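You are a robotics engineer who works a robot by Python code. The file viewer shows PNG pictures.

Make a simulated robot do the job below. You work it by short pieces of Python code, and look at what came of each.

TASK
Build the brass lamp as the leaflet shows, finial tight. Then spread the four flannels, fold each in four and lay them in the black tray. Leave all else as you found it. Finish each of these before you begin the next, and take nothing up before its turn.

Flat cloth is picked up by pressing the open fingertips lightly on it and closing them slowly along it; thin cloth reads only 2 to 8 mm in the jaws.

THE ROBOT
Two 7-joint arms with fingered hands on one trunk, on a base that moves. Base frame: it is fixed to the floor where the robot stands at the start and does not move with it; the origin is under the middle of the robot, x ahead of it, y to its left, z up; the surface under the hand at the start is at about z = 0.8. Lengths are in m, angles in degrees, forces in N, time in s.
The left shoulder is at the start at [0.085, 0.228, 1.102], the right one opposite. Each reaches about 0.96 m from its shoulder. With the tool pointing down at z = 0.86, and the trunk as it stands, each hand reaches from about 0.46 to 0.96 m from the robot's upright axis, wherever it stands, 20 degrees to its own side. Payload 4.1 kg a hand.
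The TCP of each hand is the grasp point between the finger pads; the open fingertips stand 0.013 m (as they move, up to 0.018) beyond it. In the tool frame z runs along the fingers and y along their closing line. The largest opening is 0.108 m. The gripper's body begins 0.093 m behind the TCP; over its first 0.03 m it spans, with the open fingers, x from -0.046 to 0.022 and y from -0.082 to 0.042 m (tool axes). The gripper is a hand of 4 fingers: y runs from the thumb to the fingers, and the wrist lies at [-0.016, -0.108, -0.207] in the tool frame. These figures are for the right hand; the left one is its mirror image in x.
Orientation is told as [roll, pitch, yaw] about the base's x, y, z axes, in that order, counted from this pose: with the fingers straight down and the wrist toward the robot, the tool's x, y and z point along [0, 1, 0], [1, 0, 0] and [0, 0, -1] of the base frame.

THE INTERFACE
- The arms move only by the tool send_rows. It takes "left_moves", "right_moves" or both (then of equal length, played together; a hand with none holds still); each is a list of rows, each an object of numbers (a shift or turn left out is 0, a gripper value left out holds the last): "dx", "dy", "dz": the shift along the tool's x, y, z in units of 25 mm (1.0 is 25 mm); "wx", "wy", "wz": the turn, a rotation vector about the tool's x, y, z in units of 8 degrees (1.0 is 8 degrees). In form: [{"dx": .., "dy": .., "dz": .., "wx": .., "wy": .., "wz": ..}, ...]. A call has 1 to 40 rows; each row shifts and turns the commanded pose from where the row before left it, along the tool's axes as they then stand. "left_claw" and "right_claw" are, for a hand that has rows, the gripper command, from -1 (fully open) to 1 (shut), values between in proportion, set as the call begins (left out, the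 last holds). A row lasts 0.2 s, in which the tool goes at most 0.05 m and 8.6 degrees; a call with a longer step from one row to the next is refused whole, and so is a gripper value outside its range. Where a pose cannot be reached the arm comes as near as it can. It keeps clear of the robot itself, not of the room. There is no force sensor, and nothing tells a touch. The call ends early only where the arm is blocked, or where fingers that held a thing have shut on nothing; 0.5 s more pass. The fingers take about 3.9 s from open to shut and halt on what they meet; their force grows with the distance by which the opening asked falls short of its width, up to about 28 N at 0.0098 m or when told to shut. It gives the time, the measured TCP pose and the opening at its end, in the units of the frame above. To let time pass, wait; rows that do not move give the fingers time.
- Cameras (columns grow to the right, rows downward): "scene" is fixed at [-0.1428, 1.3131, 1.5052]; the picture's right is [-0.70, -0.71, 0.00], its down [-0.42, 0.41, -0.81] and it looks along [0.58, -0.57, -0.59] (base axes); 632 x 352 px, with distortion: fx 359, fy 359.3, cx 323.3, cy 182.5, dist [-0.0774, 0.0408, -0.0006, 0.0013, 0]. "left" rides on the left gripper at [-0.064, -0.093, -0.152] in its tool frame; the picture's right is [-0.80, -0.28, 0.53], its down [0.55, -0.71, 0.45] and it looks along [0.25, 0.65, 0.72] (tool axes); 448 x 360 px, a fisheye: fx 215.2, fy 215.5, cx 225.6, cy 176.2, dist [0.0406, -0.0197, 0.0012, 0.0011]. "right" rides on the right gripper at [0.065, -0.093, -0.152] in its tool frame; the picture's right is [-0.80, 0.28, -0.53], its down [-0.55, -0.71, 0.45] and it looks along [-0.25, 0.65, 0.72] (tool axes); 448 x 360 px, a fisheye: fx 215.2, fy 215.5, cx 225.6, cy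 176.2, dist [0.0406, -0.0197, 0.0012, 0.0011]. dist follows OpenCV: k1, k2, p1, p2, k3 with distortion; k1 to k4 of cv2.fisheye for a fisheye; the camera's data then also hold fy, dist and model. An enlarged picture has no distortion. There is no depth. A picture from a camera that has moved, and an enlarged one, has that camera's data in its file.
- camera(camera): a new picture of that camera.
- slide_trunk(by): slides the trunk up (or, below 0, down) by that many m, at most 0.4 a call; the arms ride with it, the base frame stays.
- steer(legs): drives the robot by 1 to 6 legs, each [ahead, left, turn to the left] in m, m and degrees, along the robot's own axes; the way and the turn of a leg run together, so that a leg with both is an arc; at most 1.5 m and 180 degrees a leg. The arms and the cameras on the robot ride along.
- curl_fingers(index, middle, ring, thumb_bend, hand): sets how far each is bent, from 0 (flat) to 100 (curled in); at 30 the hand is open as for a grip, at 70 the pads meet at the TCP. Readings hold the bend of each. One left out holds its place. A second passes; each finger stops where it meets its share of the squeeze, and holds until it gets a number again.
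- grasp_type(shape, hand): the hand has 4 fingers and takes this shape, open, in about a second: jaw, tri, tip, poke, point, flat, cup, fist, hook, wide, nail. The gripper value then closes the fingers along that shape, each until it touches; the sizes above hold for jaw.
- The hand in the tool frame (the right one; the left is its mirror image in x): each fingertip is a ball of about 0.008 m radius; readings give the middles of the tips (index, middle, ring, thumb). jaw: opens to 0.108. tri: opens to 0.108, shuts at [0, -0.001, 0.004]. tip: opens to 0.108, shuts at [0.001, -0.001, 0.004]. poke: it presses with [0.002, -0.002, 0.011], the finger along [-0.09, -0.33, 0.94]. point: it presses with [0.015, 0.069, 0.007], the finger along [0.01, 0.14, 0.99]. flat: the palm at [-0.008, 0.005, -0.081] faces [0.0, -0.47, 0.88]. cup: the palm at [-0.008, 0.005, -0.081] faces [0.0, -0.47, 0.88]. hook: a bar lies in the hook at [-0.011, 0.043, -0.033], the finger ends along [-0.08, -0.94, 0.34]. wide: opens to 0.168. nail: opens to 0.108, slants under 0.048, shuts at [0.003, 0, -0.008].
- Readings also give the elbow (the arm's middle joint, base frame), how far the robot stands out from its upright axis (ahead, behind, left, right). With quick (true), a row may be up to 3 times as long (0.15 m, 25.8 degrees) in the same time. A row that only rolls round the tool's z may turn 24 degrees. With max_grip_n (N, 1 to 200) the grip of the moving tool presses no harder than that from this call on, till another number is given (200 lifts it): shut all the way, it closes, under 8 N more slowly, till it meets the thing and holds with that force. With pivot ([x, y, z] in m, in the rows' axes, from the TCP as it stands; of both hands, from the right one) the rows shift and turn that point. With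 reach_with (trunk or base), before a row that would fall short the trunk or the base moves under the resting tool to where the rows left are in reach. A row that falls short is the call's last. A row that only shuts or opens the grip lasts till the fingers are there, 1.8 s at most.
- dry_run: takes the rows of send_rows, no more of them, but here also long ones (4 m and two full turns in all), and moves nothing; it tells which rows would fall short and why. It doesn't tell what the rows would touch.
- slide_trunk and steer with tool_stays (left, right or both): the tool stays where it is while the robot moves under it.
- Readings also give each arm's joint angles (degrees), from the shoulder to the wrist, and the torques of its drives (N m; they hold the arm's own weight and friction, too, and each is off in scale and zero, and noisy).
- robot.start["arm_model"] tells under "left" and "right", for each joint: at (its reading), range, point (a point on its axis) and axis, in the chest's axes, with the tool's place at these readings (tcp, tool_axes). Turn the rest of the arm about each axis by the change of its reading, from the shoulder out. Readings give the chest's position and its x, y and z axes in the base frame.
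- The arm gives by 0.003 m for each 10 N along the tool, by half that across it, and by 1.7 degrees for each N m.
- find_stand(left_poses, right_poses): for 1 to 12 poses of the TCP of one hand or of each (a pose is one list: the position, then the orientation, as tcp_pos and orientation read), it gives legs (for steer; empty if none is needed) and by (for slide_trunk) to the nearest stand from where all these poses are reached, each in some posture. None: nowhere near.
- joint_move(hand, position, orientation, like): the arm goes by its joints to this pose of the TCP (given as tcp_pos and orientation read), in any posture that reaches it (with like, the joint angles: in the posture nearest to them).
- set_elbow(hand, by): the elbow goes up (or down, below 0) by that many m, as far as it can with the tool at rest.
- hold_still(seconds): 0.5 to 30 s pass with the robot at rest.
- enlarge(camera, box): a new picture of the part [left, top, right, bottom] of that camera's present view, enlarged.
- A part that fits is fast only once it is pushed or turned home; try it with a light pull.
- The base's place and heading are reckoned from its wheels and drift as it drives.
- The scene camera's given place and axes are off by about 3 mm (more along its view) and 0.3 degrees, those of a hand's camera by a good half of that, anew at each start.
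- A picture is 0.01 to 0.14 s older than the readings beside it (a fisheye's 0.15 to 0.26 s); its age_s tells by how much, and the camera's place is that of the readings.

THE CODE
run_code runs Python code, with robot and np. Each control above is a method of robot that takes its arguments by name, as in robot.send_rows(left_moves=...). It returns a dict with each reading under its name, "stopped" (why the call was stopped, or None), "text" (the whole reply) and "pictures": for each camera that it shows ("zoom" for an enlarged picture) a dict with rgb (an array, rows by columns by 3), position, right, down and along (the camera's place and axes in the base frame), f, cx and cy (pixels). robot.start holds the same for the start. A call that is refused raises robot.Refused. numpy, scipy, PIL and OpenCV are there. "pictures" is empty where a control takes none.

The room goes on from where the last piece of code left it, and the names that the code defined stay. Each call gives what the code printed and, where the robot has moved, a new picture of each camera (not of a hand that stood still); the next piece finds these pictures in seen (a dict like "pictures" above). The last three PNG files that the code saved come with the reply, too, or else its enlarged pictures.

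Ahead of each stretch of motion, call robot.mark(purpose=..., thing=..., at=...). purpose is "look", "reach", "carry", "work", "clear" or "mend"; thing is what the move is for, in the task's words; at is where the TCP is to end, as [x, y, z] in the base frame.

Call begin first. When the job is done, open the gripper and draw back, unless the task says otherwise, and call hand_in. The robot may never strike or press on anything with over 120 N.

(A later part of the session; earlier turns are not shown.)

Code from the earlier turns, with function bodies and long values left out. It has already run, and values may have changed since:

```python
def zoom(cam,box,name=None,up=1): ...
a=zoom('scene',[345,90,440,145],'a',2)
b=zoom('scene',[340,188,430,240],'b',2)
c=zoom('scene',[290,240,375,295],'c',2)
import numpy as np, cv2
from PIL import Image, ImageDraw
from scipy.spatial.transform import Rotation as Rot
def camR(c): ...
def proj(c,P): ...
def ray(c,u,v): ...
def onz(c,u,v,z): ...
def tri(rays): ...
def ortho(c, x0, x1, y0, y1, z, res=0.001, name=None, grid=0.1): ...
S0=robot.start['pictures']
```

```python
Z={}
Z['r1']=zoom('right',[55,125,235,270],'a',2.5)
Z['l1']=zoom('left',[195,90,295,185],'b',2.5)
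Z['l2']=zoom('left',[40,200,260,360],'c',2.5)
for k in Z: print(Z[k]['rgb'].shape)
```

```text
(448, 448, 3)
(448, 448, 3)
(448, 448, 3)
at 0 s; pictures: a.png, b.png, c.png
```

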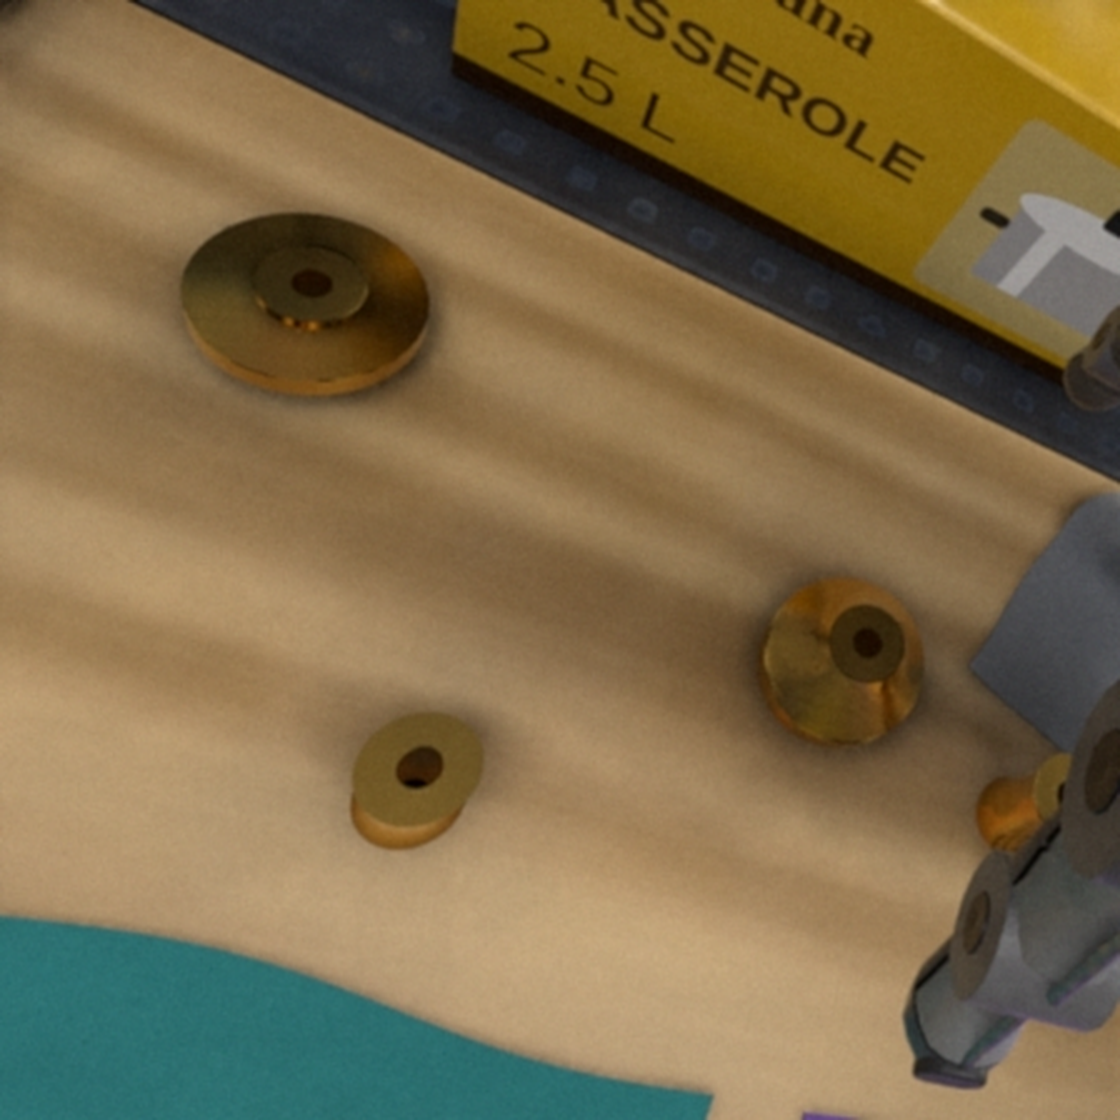

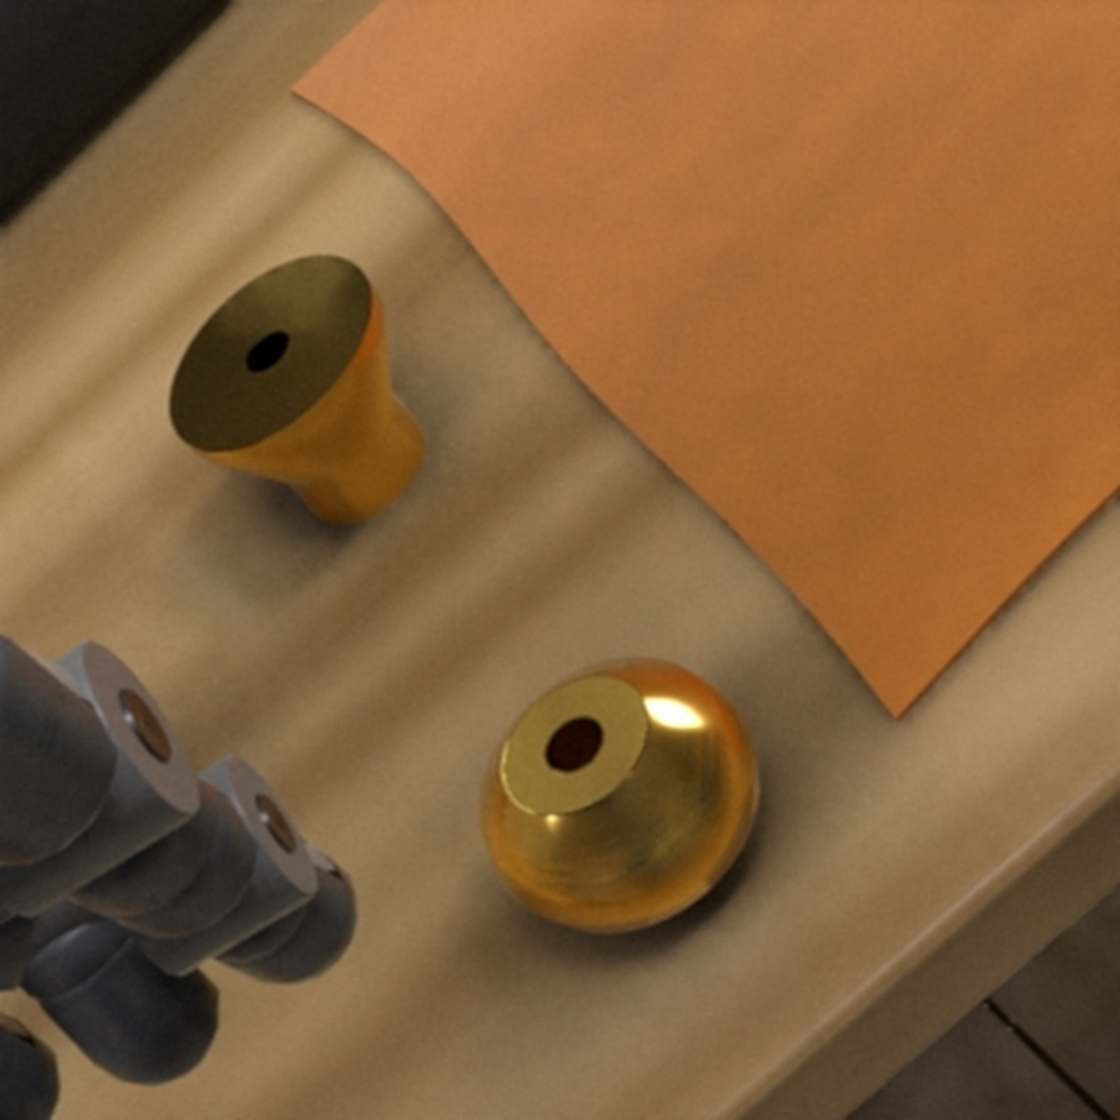

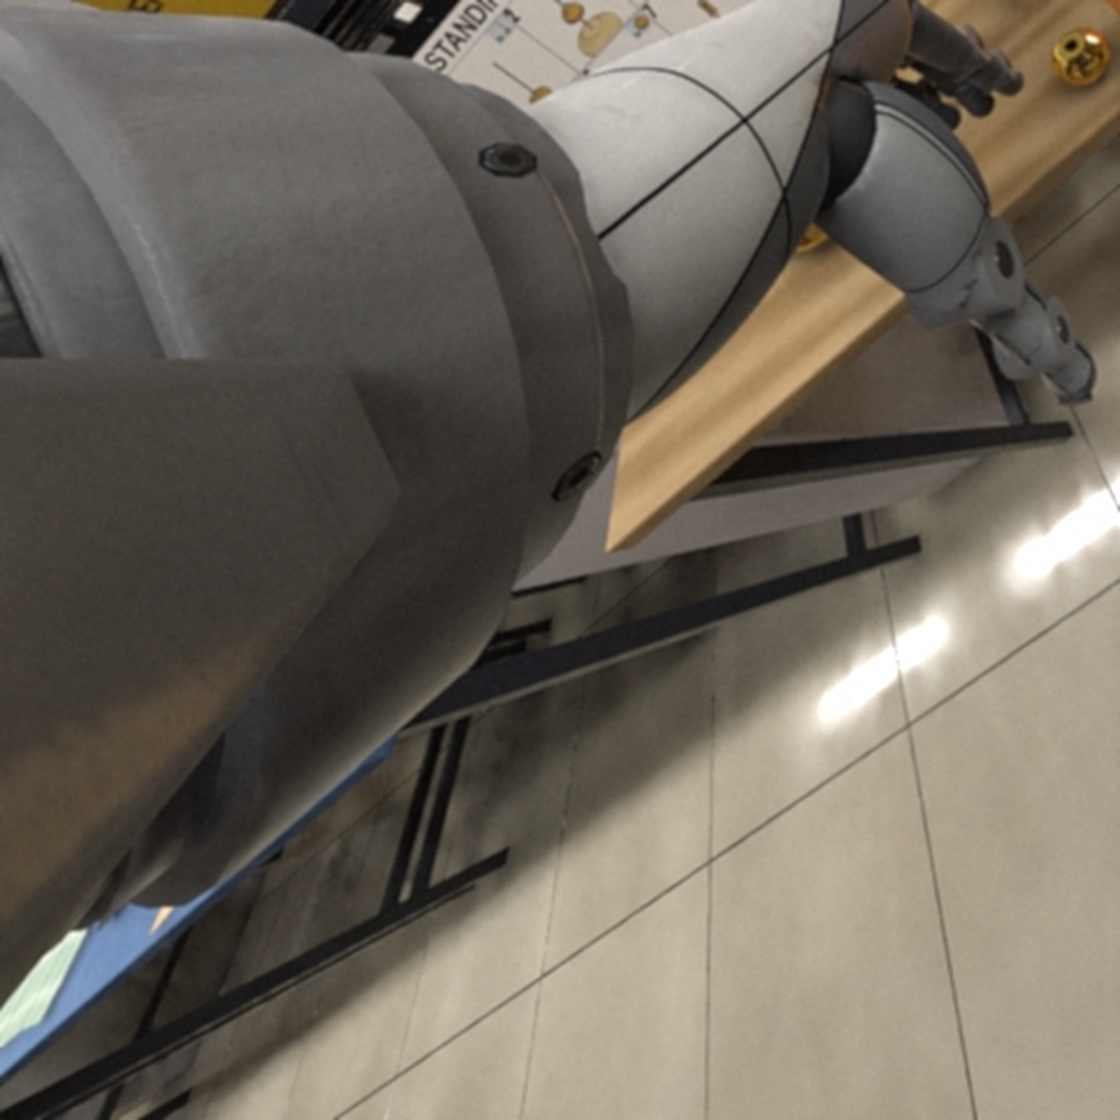

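```python
Z['sa'],Z['sb'],Z['sc']=a,b,c
def R_(k,u,v,up): return ray(Z[k],(u+0.5)/up-0.5,(v+0.5)/up-0.5)
def O_(k,u,v,up,z): return onz(Z[k],(u+0.5)/up-0.5,(v+0.5)/up-0.5,z)
print('disc',tri([R_('sa',205,524,2),R_('r1',311,283,2.5)]))
print('bell',tri([R_('sa',600,334,2),R_('r1',867,643,2.5)]))
print('tube1',tri([R_('sa',665,464,2),R_('r1',419,767,2.5)]))
print('teal corner',tri([R_('sa',927,492,2),R_('r1',712,1096,2.5)]))
print('purple corner',tri([R_('sa',960,466,2),R_('r1',803,1114,2.5)]))
print('cup',tri([R_('sb',464,185,2),R_('l1',267,351,2.5)]))
print('ball1',tri([R_('sb',942,435,2),R_('l1',574,744,2.5)]))
print('or c1',tri([R_('sb',1062,459,2),R_('l1',898,717,2.5)]))
print('or c2',tri([R_('sb',120,14,2),R_('l1',293,93,2.5)]))
Z['sd']=zoom('scene',[215,275,320,345],'a',2)
Z['se']=zoom('scene',[225,215,295,255],'b',2)
Z['r2']=zoom('right',[190,185,330,320],'c',2.5)
```

```text
disc (array([0.686 , 0.304 , 0.8272]), [0.0029134241043212595, 0.002913424104320856])
bell (array([0.6727, 0.1145, 0.8348]), [0.0027236072767277074, 0.0027236072767277686])
tube1 (array([0.5856, 0.1992, 0.8469]), [0.003246365167589739, 0.003246365167589637])
teal corner (array([0.5529, 0.0916, 0.8093]), [0.0035783064087996515, 0.0035783064087995713])
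purple corner (array([0.5571, 0.0653, 0.8078]), [0.0036330211934435955, 0.0036330211934435886])
cup (array([0.3443, 0.6324, 0.8389]), [0.0005821224747621135, 0.0005821224747621984])
ball1 (array([0.227 , 0.6197, 0.8339]), [0.0003696921466067228, 0.0003696921466067337])
or c1 (array([0.2189, 0.5811, 0.8083]), [0.0006224968801818957, 0.0006224968801820075])
or c2 (array([0.4676, 0.6079, 0.8056]), [0.0016424657616242275, 0.0016424657616242065])
at 0 s; pictures: a.png, b.png, c.png
```

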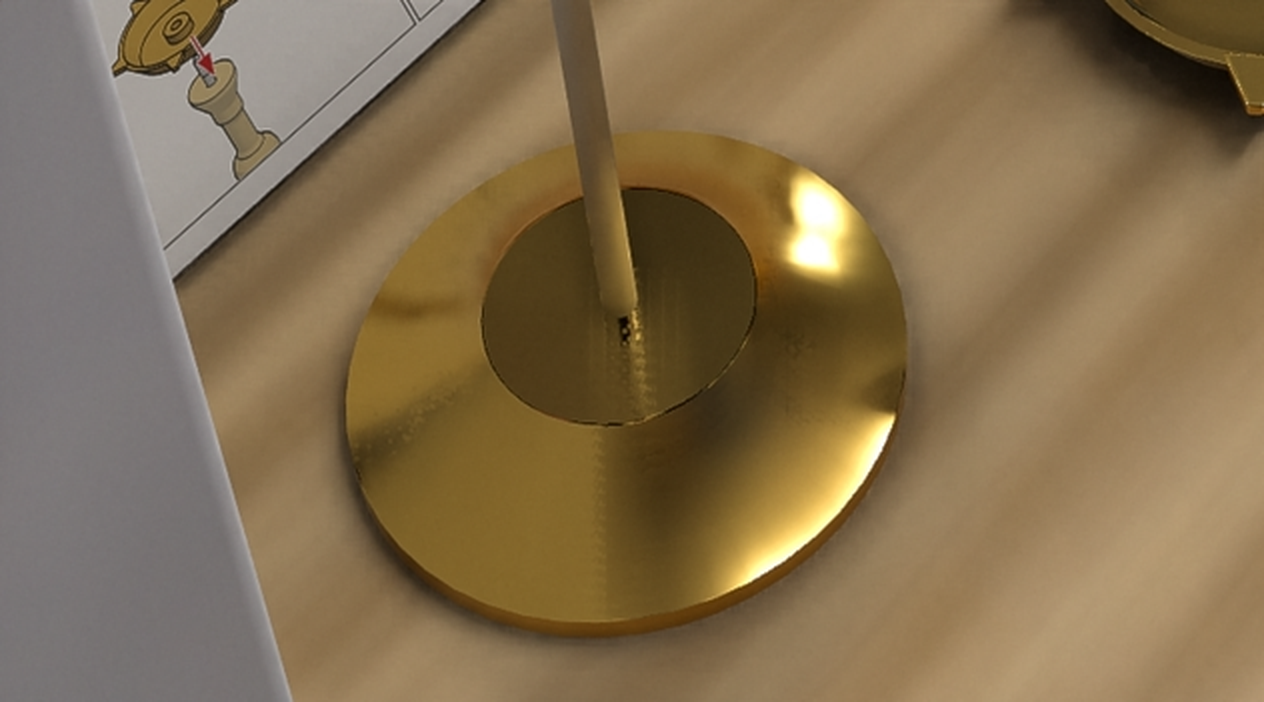

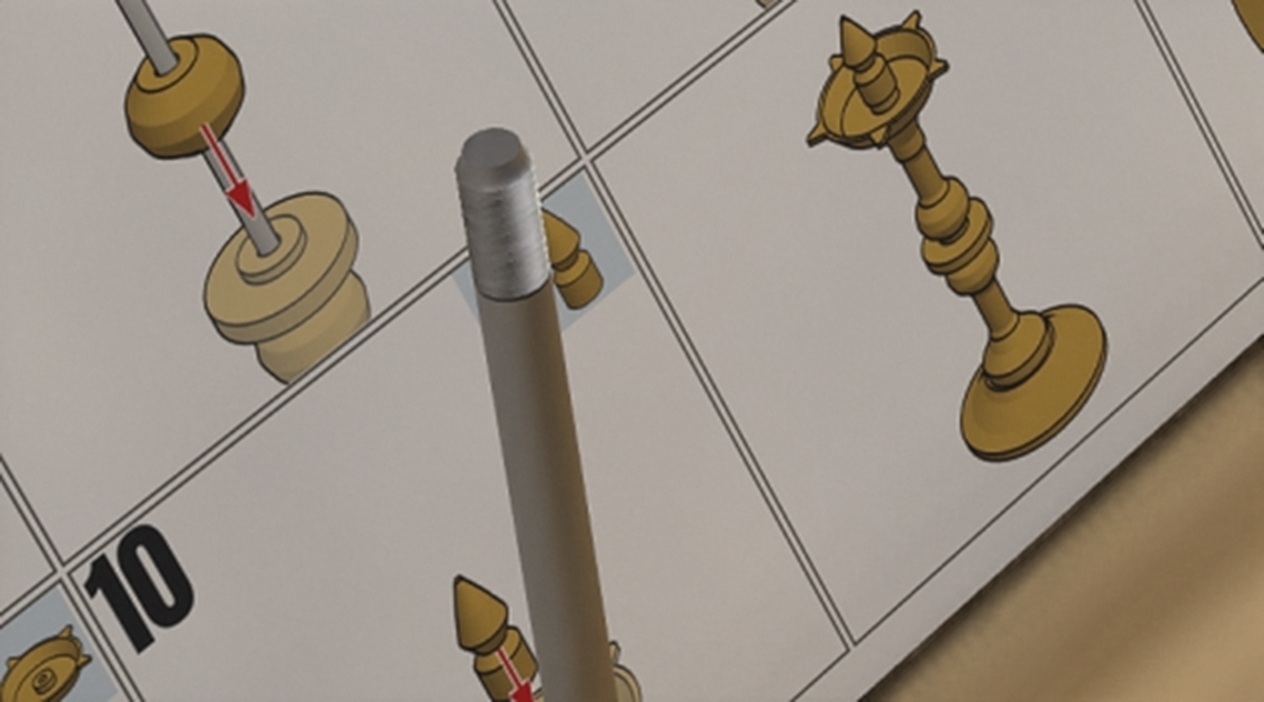

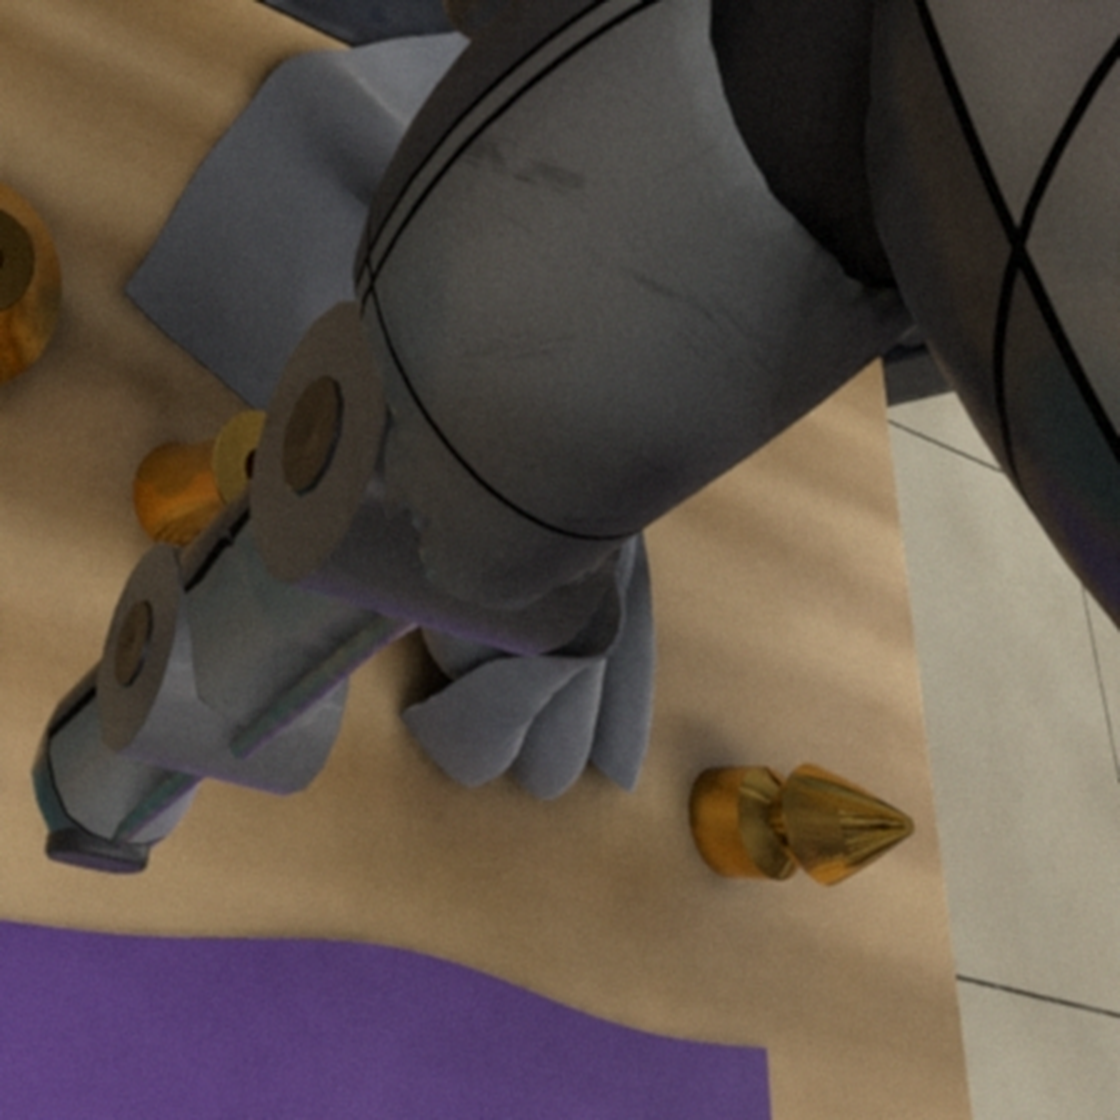

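```python
ZT=0.805
def vline(k,pb,pt,up,zb):
    b=O_(k,*pb,up,zb); o,d=R_(k,*pt,up)
    t=np.dot(b[:2]-o[:2],d[:2])/np.dot(d[:2],d[:2]); return b,o+t*d
def circ(P):
    P=np.array(P)[:,:2]; A=np.c_[2*P,np.ones(len(P))]; s=np.linalg.lstsq(A,(P**2).sum(1),rcond=None)[0]
    r=np.sqrt(s[2]+s[0]**2+s[1]**2); return s[:2],r,np.abs(np.linalg.norm(P-s[:2],axis=1)-r).max()
print('base low rim',circ([O_('sd',u,v,2,ZT) for u,v in [(590,638),(450,604),(720,612),(850,518),(380,530)]]))
for z in (0.81,0.812): print('base rim',z,circ([O_('sd',u,v,2,z) for u,v in [(590,622),(346,410),(907,340),(680,131),(450,203),(850,205)]]))
for z in (0.82,0.825,0.83,0.835): print('base top',z,circ([O_('sd',u,v,2,z) for u,v in [(610,425),(482,320),(757,290),(645,187),(550,212),(720,376)]]))
o,d=R_('se',492,150,2)
for z in (1.06,1.08,1.1,1.12): print('rod top',o+d*(z-o[2])/d[2])
print('finial tip',tri([R_('sa',1109,38,2),R_('r2',911,826,2.5)]))
for z in (0.845,): print('tube2',O_('sa',780,244,2,z),'tube1',O_('sa',665,464,2,z))
print('ball2',O_('sb',381,466,2,0.834),O_('sb',942,435,2,0.834))
for z in (0.82,0.825,0.83): print('dish hub',O_('sc',628,341,2,z), circ([O_('sc',u,v,2,z) for u,v in [(630,128),(371,320),(888,320),(450,475),(790,485)]]))
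ortho(S0['scene'],-0.8,1.0,-1.0,1.2,0.0,0.002,'a',grid=0.2)
ortho(S0['left'],-0.8,1.0,-0.6,2.2,0.0,0.0025,'b',grid=0.2)
Z['sf']=zoom('scene',[420,0,632,200],'c',2)
```

```text
base low rim (array([0.2824, 1.0739]), np.float64(0.06348651529491), np.float64(0.0005689269124751622))
base rim 0.81 (array([0.2836, 1.0733]), np.float64(0.06367299006439696), np.float64(0.0004592532419988582))
base rim 0.812 (array([0.2823, 1.074 ]), np.float64(0.06348981115166767), np.float64(0.00045793203013928807))
base top 0.82 (array([0.2907, 1.069 ]), np.float64(0.03138153256312139), np.float64(0.00017951474450267))
base top 0.825 (array([0.2875, 1.0707]), np.float64(0.031152537141639017), np.float64(0.00017820480038848244))
base top 0.83 (array([0.2844, 1.0725]), np.float64(0.030923541720093598), np.float64(0.00017689485621350323))
base top 0.835 (array([0.2812, 1.0743]), np.float64(0.030694546298584997), np.float64(0.00017558491207426974))
rod top [0.2978 1.0661 1.06  ]
rod top [0.278  1.0772 1.08  ]
rod top [0.2582 1.0883 1.1   ]
rod top [0.2384 1.0994 1.12  ]
finial tip (array([ 0.6509, -0.1586,  0.8687]), [0.0032305401403294486, 0.0032305401403295683])
tube2 [0.6572 0.0293 0.845 ] tube1 [0.5842 0.1954 0.845 ]
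ball2 [0.3019 0.7107 0.834 ] [0.2266 0.6201 0.834 ]
dish hub [0.2661 0.8828 0.82  ] (array([0.27  , 0.8789]), np.float64(0.05089960057654944), np.float64(0.0005841224351802385))
dish hub [0.2631 0.8859 0.825 ] (array([0.267 , 0.8821]), np.float64(0.050528179089573674), np.float64(0.0005798600122636846))
dish hub [0.2601 0.8891 0.83  ] (array([0.264 , 0.8853]), np.float64(0.050156757602578414), np.float64(0.0005755975893637078))
at 0 s; pictures: a.png, b.png, c.png
```

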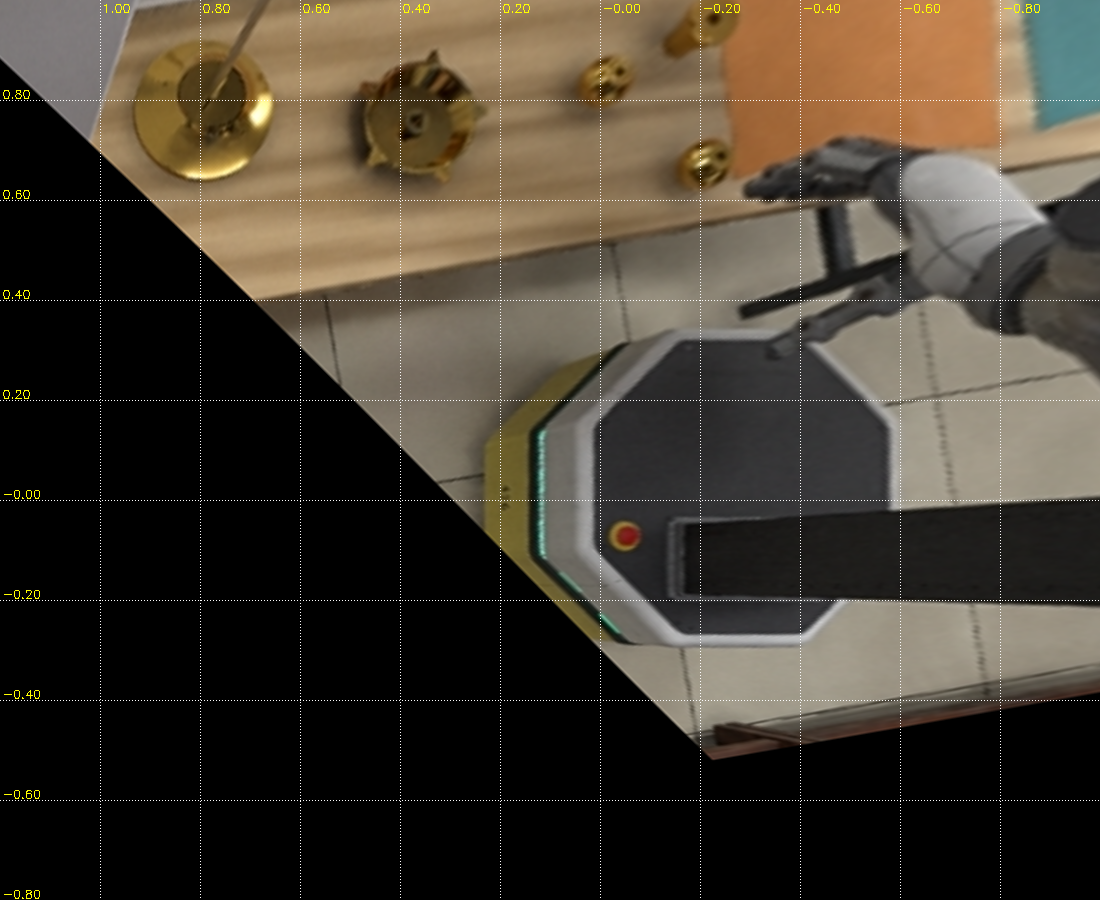

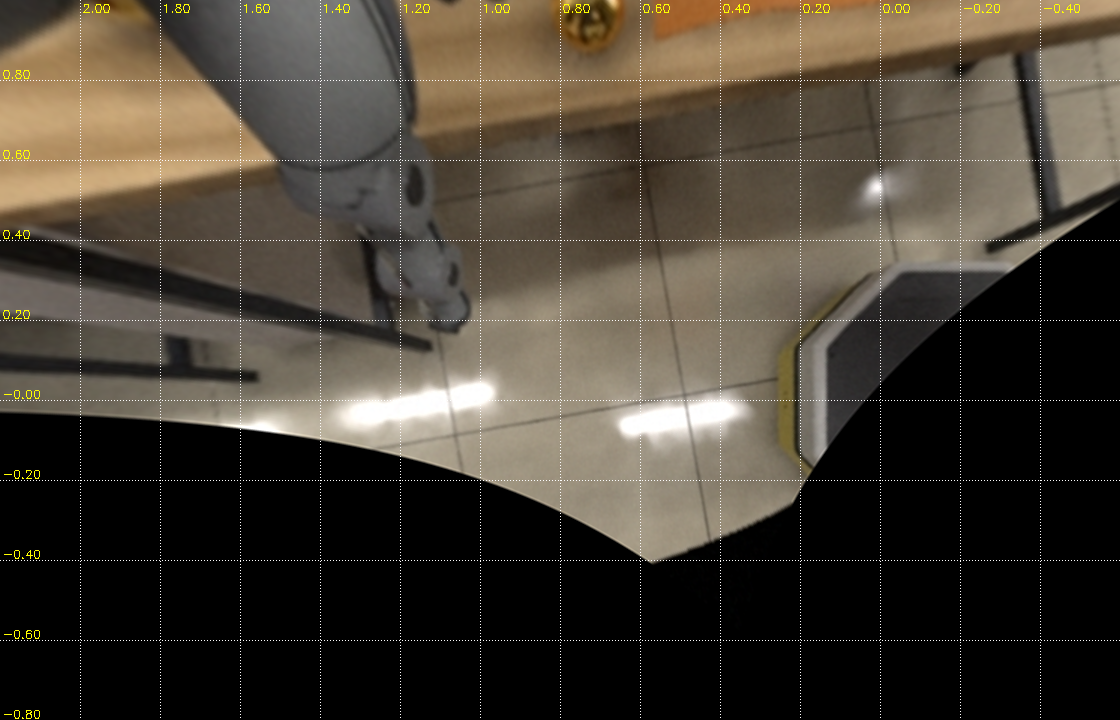

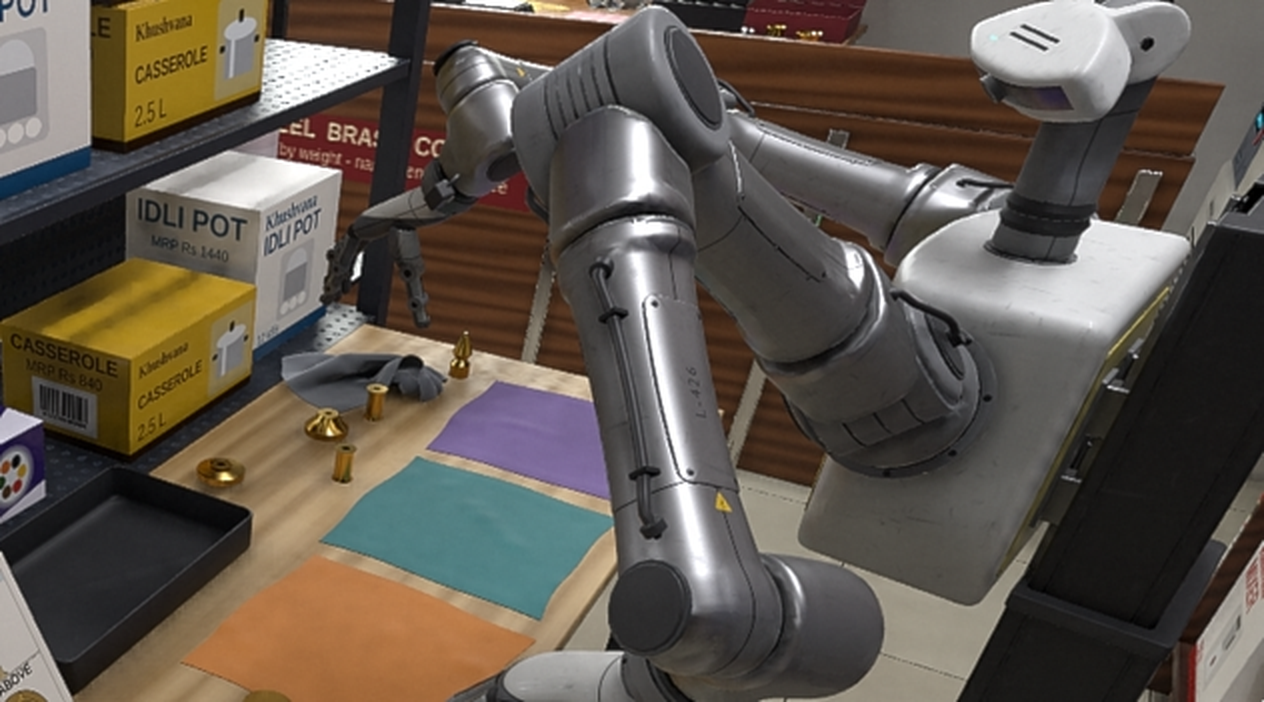

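```python
def prof(k,axis_px,ztop,pts,up):
    A=O_(k,*axis_px,up,ztop); c=Z[k]; n=np.r_[A[:2]-c['position'][:2],0]; n/=np.linalg.norm(n); out=[]
    for u,v in pts:
        o,d=R_(k,u,v,up); p=o+d*np.dot(A-o,n)/np.dot(d,n); out.append((round(1000*np.linalg.norm((p-A)[:2]),1),round(1000*(p[2]-ztop),1)))
    return out
print('bell',prof('sa',(600,334),0.835,[(562,333),(639,336),(515,384),(677,388),(513,402),(674,406),(587,334),(613,334)],2))
print('disc',prof('sa',(205,524),0.827,[(165,524),(245,523),(114,545),(294,546),(114,566),(291,567),(190,524),(221,524)],2))
print('tube1',prof('sa',(665,464),0.847,[(625,463),(706,465),(611,573),(692,576),(626,520),(694,520)],2))
print('tube2',prof('sa',(780,244),0.847,[(742,243),(819,246),(728,347),(803,349),(742,300),(804,300)],2))
print('finial',prof('sa',(1109,38),0.869,[(1058,104),(1134,108),(1069,133),(1115,138),(1050,152),(1126,157),(1045,187),(1119,194)],2))
print('cup',prof('sb',(464,185),0.839,[(364,183),(563,188),(398,265),(512,278),(395,298),(510,305),(442,185),(486,185)],2))
print('ball1',prof('sb',(942,435),0.834,[(884,432),(1001,440),(828,480),(1040,490),(920,435),(965,436)],2))
print('ball2',prof('sb',(381,466),0.834,[(324,465),(439,468),(273,515),(481,520),(359,466),(404,467)],2))
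print('dish',prof('sc',(628,341),0.828,[(568,341),(688,341),(603,341),(653,341),(571,392),(686,392),(371,322),(888,322),(437,385),(820,385)],2))
print('rod',prof('se',(492,150),1.075,[(462,150),(522,150),(456,175),(533,170),(476,285),(553,275)],2))
# rectify leaflet
print(O_('sd',176,285,2,ZT),O_('sd',486,0,2,ZT), onz(S0['scene'],320,212,ZT))
Z['sg']=zoom('scene',[262,112,292,130],'a',2)
Z['l3']=zoom('left',[25,45,170,170],'b',2.5)
Z['l4']=zoom('left',[70,45,160,135],'c',2.5)
```

```text
bell [(np.float64(12.8), np.float64(-0.8)), (np.float64(13.1), np.float64(0.5)), (np.float64(26.8), np.float64(-21.4)), (np.float64(28.1), np.float64(-17.5)), (np.float64(26.8), np.float64(-28.2)), (np.float64(27.9), np.float64(-24.4)), (np.float64(4.4), np.float64(-0.4)), (np.float64(4.4), np.float64(0.4))]
disc [(np.float64(12.8), np.float64(-0.7)), (np.float64(12.7), np.float64(1.1)), (np.float64(28.8), np.float64(-9.2)), (np.float64(28.9), np.float64(-6.2)), (np.float64(28.4), np.float64(-16.9)), (np.float64(28.5), np.float64(-13.8)), (np.float64(4.8), np.float64(-0.3)), (np.float64(5.1), np.float64(0.3))]
tube1 [(np.float64(12.5), np.float64(-1.0)), (np.float64(12.8), np.float64(1.1)), (np.float64(12.6), np.float64(-40.6)), (np.float64(13.2), np.float64(-38.7)), (np.float64(10.0), np.float64(-21.1)), (np.float64(11.4), np.float64(-18.7))]
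tube2 [(np.float64(13.0), np.float64(-1.0)), (np.float64(13.3), np.float64(0.7)), (np.float64(12.9), np.float64(-40.7)), (np.float64(13.1), np.float64(-38.5)), (np.float64(10.3), np.float64(-22.3)), (np.float64(10.9), np.float64(-20.0))]
finial [(np.float64(13.9), np.float64(-27.5)), (np.float64(13.5), np.float64(-25.7)), (np.float64(8.1), np.float64(-38.2)), (np.float64(8.7), np.float64(-38.1)), (np.float64(13.7), np.float64(-46.5)), (np.float64(13.9), np.float64(-45.0)), (np.float64(13.3), np.float64(-60.5)), (np.float64(13.9), np.float64(-59.8))]
cup [(np.float64(21.8), np.float64(-2.5)), (np.float64(21.4), np.float64(2.2)), (np.float64(12.7), np.float64(-24.7)), (np.float64(12.6), np.float64(-24.8)), (np.float64(12.7), np.float64(-34.3)), (np.float64(12.9), np.float64(-32.6)), (np.float64(4.8), np.float64(-0.7)), (np.float64(4.8), np.float64(0.7))]
ball1 [(np.float64(11.6), np.float64(-2.3)), (np.float64(11.8), np.float64(1.8)), (np.float64(21.3), np.float64(-18.4)), (np.float64(21.4), np.float64(-9.5)), (np.float64(4.4), np.float64(-1.2)), (np.float64(4.6), np.float64(1.0))]
ball2 [(np.float64(11.6), np.float64(-1.4)), (np.float64(11.8), np.float64(1.2)), (np.float64(21.3), np.float64(-16.8)), (np.float64(21.5), np.float64(-11.9)), (np.float64(4.5), np.float64(-0.7)), (np.float64(4.7), np.float64(0.4))]
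dish [(np.float64(11.6), np.float64(-0.5)), (np.float64(11.6), np.float64(0.5)), (np.float64(4.8), np.float64(-0.2)), (np.float64(4.8), np.float64(0.2)), (np.float64(10.9), np.float64(-15.3)), (np.float64(11.5), np.float64(-14.3)), (np.float64(49.7), np.float64(3.4)), (np.float64(49.8), np.float64(7.5)), (np.float64(37.1), np.float64(-14.4)), (np.float64(37.5), np.float64(-11.1))]
rod [(np.float64(3.0), np.float64(0.7)), (np.float64(3.0), np.float64(-0.7)), (np.float64(3.9), np.float64(-2.5)), (np.float64(3.7), np.float64(-3.6)), (np.float64(3.7), np.float64(-17.9)), (np.float64(4.1), np.float64(-18.5))]
[0.377  1.1355 0.805 ] [0.3959 1.0343 0.805 ] [0.4494 0.7479 0.805 ]
at 0 s; pictures: a.png, b.png, c.png
```

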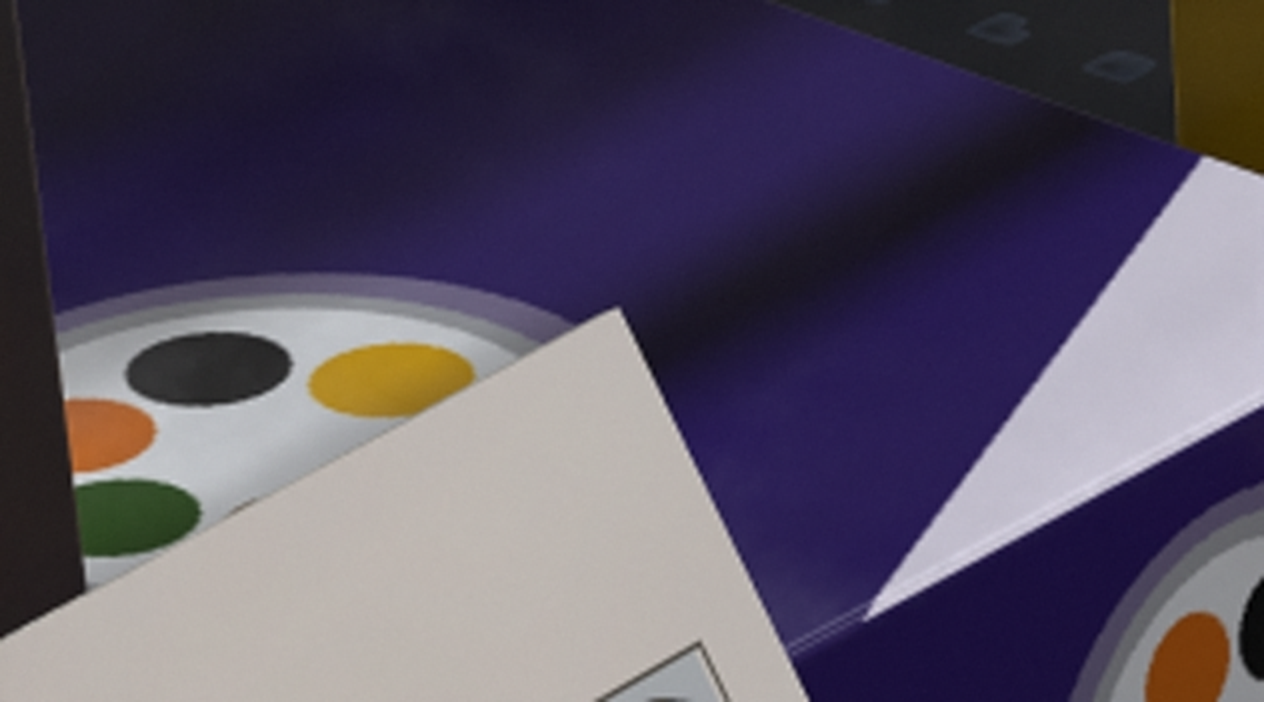

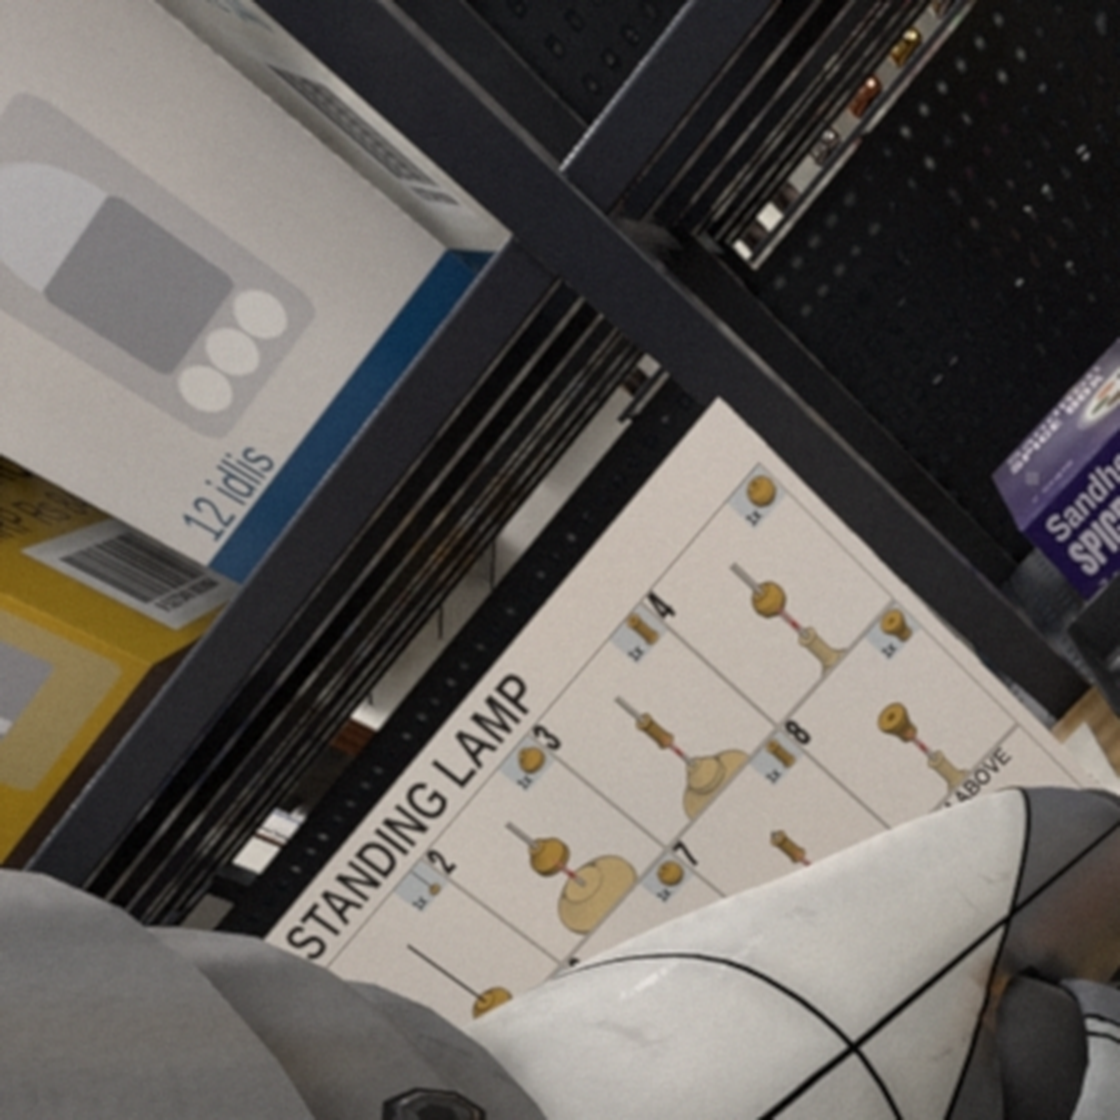

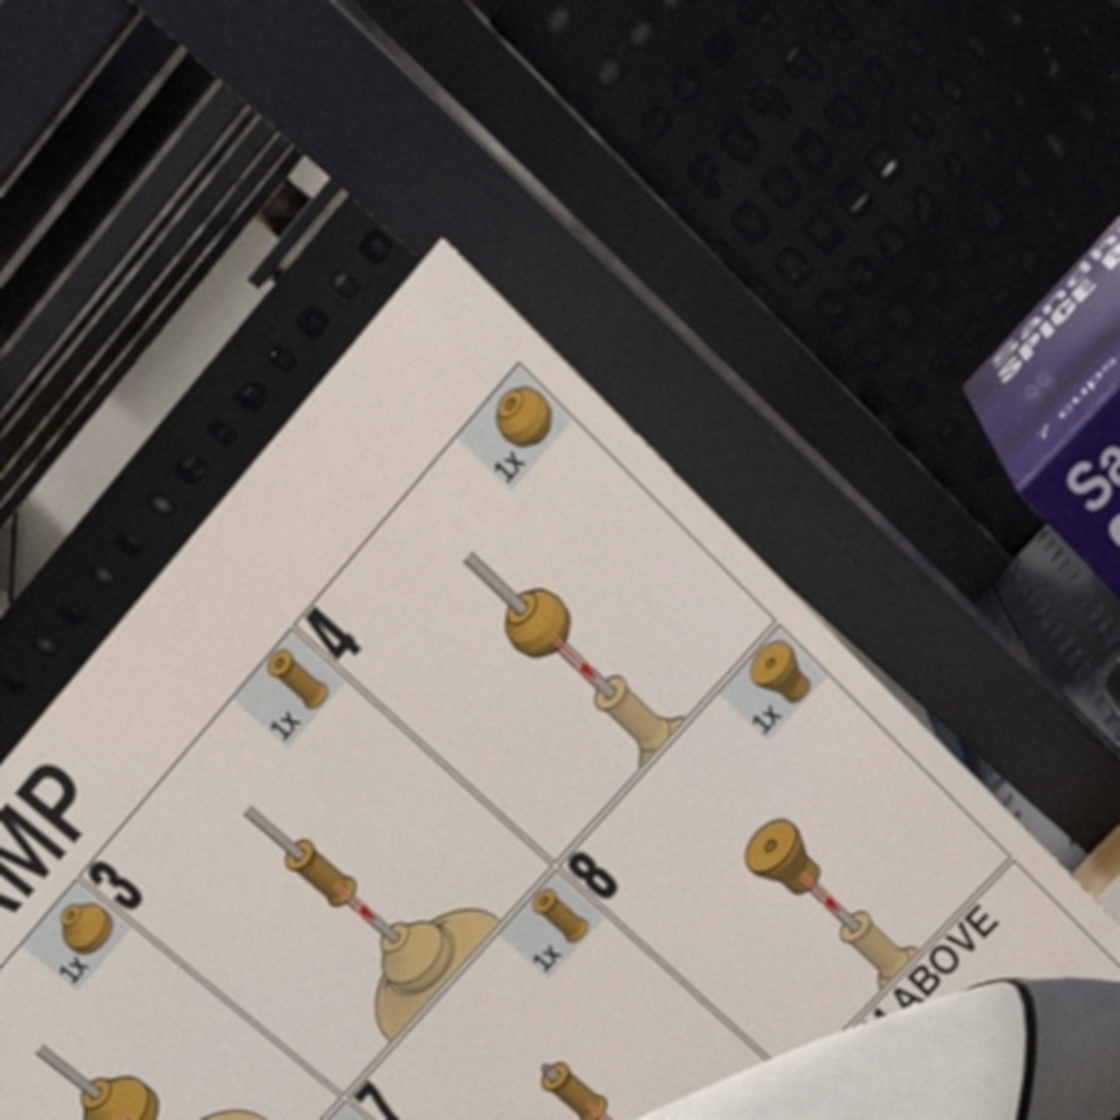

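```python
print('leaflet top corner',tri([R_('sg',620,306,2),R_('l4',443,238,2.5)]))
AM=robot.start['arm_model']
R0=np.array([[0,1,0],[1,0,0],[0,0,-1.]]).T
def ori2R(o): return Rot.from_euler('xyz',o,degrees=True).as_matrix()@R0
def R2ori(R): return Rot.from_matrix(R@R0.T).as_euler('xyz',degrees=True)
def fk(h,q):
    m=AM[h]; R=np.eye(3); t=np.zeros(3); P=[];A=[]
    for i in range(7):
        p=np.array(m['point'][i]); a=np.array(m['axis'][i]); a=a/np.linalg.norm(a)
        P.append(R@p+t); A.append(R@a)
        Ri=Rot.from_rotvec(a*np.radians(q[i]-m['at'][i])).as_matrix()
        t=R@(p-Ri@p)+t; R=R@Ri
    return R@np.array(m['tcp'])+t, R@np.array(m['tool_axes']).T, np.array(P), np.array(A)
def ik(h,p,R,q0,it=60,wnull=0.15):
    rg=np.array(AM[h]['range']); q=np.array(q0,float); mid=rg.mean(1); half=(rg[:,1]-rg[:,0])/2
    for k in range(it):
        x,Rx,P,A=fk(h,q)
        e=np.r_[p-x,0.3*Rot.from_matrix(R@Rx.T).as_rotvec()]
        J=np.vstack([np.cross(A,x-P).T,0.3*A.T])
        Jp=J.T@np.linalg.inv(J@J.T+1e-4*np.eye(6))
        g=-((q-mid)/half)**5*wnull*(k<it-8)
        dq=Jp@e+(np.eye(7)-Jp@J)@g
        n=np.abs(dq).max(); dq*=min(1,0.2/(n+1e-9))
        q=np.clip(q+np.degrees(dq),rg[:,0]+1,rg[:,1]-1)
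    return q,np.linalg.norm(e),np.min(np.minimum(q-rg[:,0],rg[:,1]-q))
def chestT(x,y,hd,zc):
    return np.array([x,y,zc]),Rot.from_euler('z',hd,degrees=True).as_matrix()
def interp(p0,R0_,p1,R1,n):
    rv=Rot.from_matrix(R1@R0_.T).as_rotvec()
    return [(p0+(p1-p0)*s,Rot.from_rotvec(rv*s).as_matrix()@R0_) for s in np.linspace(0,1,n+1)[1:]]
def trial(h,stand,poses,q,verbose=True):
    c,Rc=chestT(*stand); prev=None; worst=999
    for nm,p,o in poses:
        p=np.array(p,float);R=ori2R(o)
        seq=[(p,R)] if prev is None else interp(*prev,p,R,5)
        mm=999;ee=0
        for pp,RR in seq:
            q,e,m=ik(h,Rc.T@(pp-c),Rc.T@RR,q,it=60 if prev is None else 16); mm=min(mm,m); ee=max(ee,e)
        prev=(p,R); P=fk(h,q)[2]@Rc.T+c
        worst=min(worst,mm if ee<0.002 else -1)
        if verbose: print(nm,np.round(q),'err %.3f marg %.0f'%(ee,mm),'elbow',P[3].round(2),'j5',P[4].round(2),'wr',P[5].round(2))
    return worst
ROD=np.array([0.283,1.074,1.075])
def poses(yr):
  return [('start',[0.63,0.117,0.98],[0,0,0]),('bell',[0.673,0.114,0.815],[25,0,-10]),('top',ROD+[0,0,0.03],[25,0,yr]),('low',ROD-[0,0,0.235],[25,0,yr]),('top',ROD+[0,0,0.03],[25,0,yr]),('ball',[0.227,0.62,0.82],[25,0,yr-10]),('top',ROD+[0,0,0.03],[25,0,yr]),('fin',[0.651,-0.159,0.83],[0,0,-30]),('s0',ROD+[0,0,0.03],[0,0,yr+70]),('s1',ROD+[0,0,0.03],[0,0,yr-50])]
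import time; t=time.time()
print(trial('right',(-0.08,0.52,35,1.27),poses(60),AM['right']['at']),time.time()-t)
```

```text
leaflet top corner (array([0.594 , 0.7746, 1.0645]), [0.0026971742835902243, 0.0026971742835904065])
start [  61.  121. -111.   93.  -75.   11. -163.] err 0.000 marg 9 elbow [0.28 0.05 1.41] j5 [0.37 0.03 1.35] wr [0.52 0.1  1.19]
bell [ 155.  146. -146.   67.  -83.   37. -171.] err 0.298 marg 1 elbow [0.26 0.04 1.19] j5 [0.36 0.   1.18] wr [0.59 0.04 1.22]
top [ 106.   20. -100.   70.  -78.   29. -122.] err 0.263 marg 1 elbow [0.4  0.63 1.39] j5 [0.41 0.73 1.37] wr [0.32 0.93 1.29]
low [  79.    6. -100.   52. -100.   20. -124.] err 0.000 marg 29 elbow [0.38 0.65 1.19] j5 [0.4  0.75 1.14] wr [0.32 0.93 1.02]
top [  99.   20.  -87.   70.  -91.   39. -121.] err 0.000 marg 33 elbow [0.42 0.62 1.35] j5 [0.43 0.73 1.34] wr [0.32 0.93 1.29]
ball [  18.   59.  -62.  137. -163.   52. -102.] err 0.021 marg 1 elbow [0.38 0.18 1.07] j5 [0.37 0.28 1.04] wr [0.23 0.47 1.  ]
top [  85.   17.  -63.   71. -110.   55. -125.] err 0.000 marg 10 elbow [0.43 0.62 1.26] j5 [0.43 0.73 1.27] wr [0.32 0.93 1.29]
fin [  36.   85. -130.   35. -144.  -20.  -41.] err 0.000 marg 8 elbow [0.4  0.11 1.23] j5 [0.48 0.04 1.2 ] wr [ 0.55 -0.12  1.04]
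s0 [  90.    6.  -67.   39.  -68.   66. -171.] err 0.314 marg 1 elbow [0.37 0.67 1.28] j5 [0.41 0.78 1.28] wr [0.38 1.01 1.31]
s1 [113.  -5. -93.  44. -97.  85. -84.] err 0.111 marg 1 elbow [0.27 0.73 1.38] j5 [0.27 0.84 1.38] wr [0.18 1.04 1.31]
-1 0.33058977127075195
at 0 s; pictures: none, as the robot has not moved
```

```python
rng=np.random.default_rng(0)
def fams(h,stand,p,o,n=25):
    c,Rc=chestT(*stand); rg=np.array(AM[h]['range']); out=[]
    for _ in range(n):
        q,e,m=ik(h,Rc.T@(np.array(p)-c),Rc.T@ori2R(o),rg[:,0]+rng.random(7)*(rg[:,1]-rg[:,0]),it=70,wnull=0.4)
        if e<0.001 and not any(np.abs(q-x[0]).max()<35 for x in out): out.append((q,m))
    for q,m in sorted(out,key=lambda x:-x[1])[:4]:
        P=fk(h,q)[2]@Rc.T+c; print('   ',np.round(q),'marg %.0f'%m,'elbow',P[3].round(2),'j5',P[4].round(2))
st=(-0.08,0.52,30,1.30)
for nm,p,o in [('bell',[0.673,0.114,0.815],[25,0,-30]),('bell',[0.673,0.114,0.815],[25,0,-60]),('rodtop',ROD,[25,0,45]),('rodlow',ROD-[0,0,.23],[25,0,45]),('ball',[0.227,0.62,0.82],[25,0,20]),('ball',[0.227,0.62,0.82],[25,0,50]),('fin',[0.651,-0.159,0.83],[0,0,-50])]:
    print(nm,o); fams('right',st,p,o)
```

```text
bell [25, 0, -30]
    [ -2.  27.  36.  86.  27. -57.  33.] marg 50 elbow [0.2  0.18 0.97] j5 [0.31 0.16 0.96]
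    [-17.  66. -15.  84.  21. -25. 101.] marg 49 elbow [0.23 0.02 1.14] j5 [0.31 0.03 1.07]
    [  -7.   80.  -29.   69. -118.   12. -105.] marg 46 elbow [0.29 0.02 1.22] j5 [0.38 0.   1.16]
    [  30.   89.  -97.   70.  -65.  -14. -130.] marg 42 elbow [0.36 0.06 1.28] j5 [0.43 0.03 1.2 ]
bell [25, 0, -60]
    [ -5.  29.  21.  88.  -2. -61.  85.] marg 52 elbow [0.19 0.17 0.97] j5 [0.3  0.18 0.95]
    [-11.  67. -24.  90.  10. -53. 138.] marg 34 elbow [0.25 0.03 1.14] j5 [0.33 0.06 1.07]
    [ 31.   6.  77.  85. -20. -56.  26.] marg 29 elbow [0.31 0.41 0.98] j5 [0.4  0.35 0.97]
    [   9.   84.  -46.   83. -151.   44.  -42.] marg 13 elbow [0.33 0.04 1.24] j5 [0.42 0.06 1.18]
rodtop [25, 0, 45]
    [ 101.   10.  -93.   68. -107.   40.  -92.] marg 33 elbow [0.38 0.63 1.37] j5 [0.38 0.74 1.35]
    [ 75.   5. -70.  87.  38. -66.  93.] marg 28 elbow [0.39 0.61 1.2 ] j5 [0.35 0.71 1.2 ]
    [ 140.  -17. -144.   69. -132.   -6.   -0.] marg 3 elbow [0.15 0.71 1.48] j5 [0.18 0.81 1.43]
    [ 143.  -19. -145.   84.  151.   13.   80.] marg 2 elbow [0.13 0.72 1.48] j5 [0.16 0.8  1.41]
rodlow [25, 0, 45]
    [  79.   -4.  -99.   48. -124.   28.  -91.] marg 19 elbow [0.34 0.65 1.2 ] j5 [0.36 0.75 1.16]
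    [ 56.  -4. -79.  63.  20. -45.  90.] marg 19 elbow [0.31 0.59 1.08] j5 [0.3  0.69 1.04]
ball [25, 0, 20]
    [-20.  24. -55. 129. -27. -62.  75.] marg 15 elbow [0.06 0.17 0.96] j5 [0.07 0.28 0.94]
ball [25, 0, 50]
    [ -29.   -8.    0.  125. -146.   77.  154.] marg 15 elbow [-0.06  0.32  0.95] j5 [0.04 0.36 0.93]
    [ 11.  51. -78. 131. -11. -48.  85.] marg 13 elbow [0.3  0.14 1.04] j5 [0.27 0.24 1.  ]
    [   2.   46.  -44.  127. -153.   49. -133.] marg 11 elbow [0.26 0.14 1.02] j5 [0.28 0.24 1.  ]
    [-13.  33. -49. 134.   7. -57.  44.] marg 10 elbow [0.13 0.15 0.97] j5 [0.15 0.26 0.96]
fin [0, 0, -50]
    [  6.  84. -63.  57.  59. -22.  94.] marg 55 elbow [0.32 0.03 1.24] j5 [ 0.39 -0.01  1.17]
    [ -7.  62.   5.  52.  36. -47.  58.] marg 50 elbow [0.27 0.05 1.12] j5 [0.36 0.01 1.07]
    [ 23.  44.  74.  40. -17. -51.  11.] marg 38 elbow [0.36 0.18 1.07] j5 [0.44 0.11 1.04]
    [   4.   80.  -49.   31.  -77.   25. -145.] marg 27 elbow [0.32 0.04 1.21] j5 [ 0.39 -0.04  1.17]
at 0 s; pictures: none, as the robot has not moved
```

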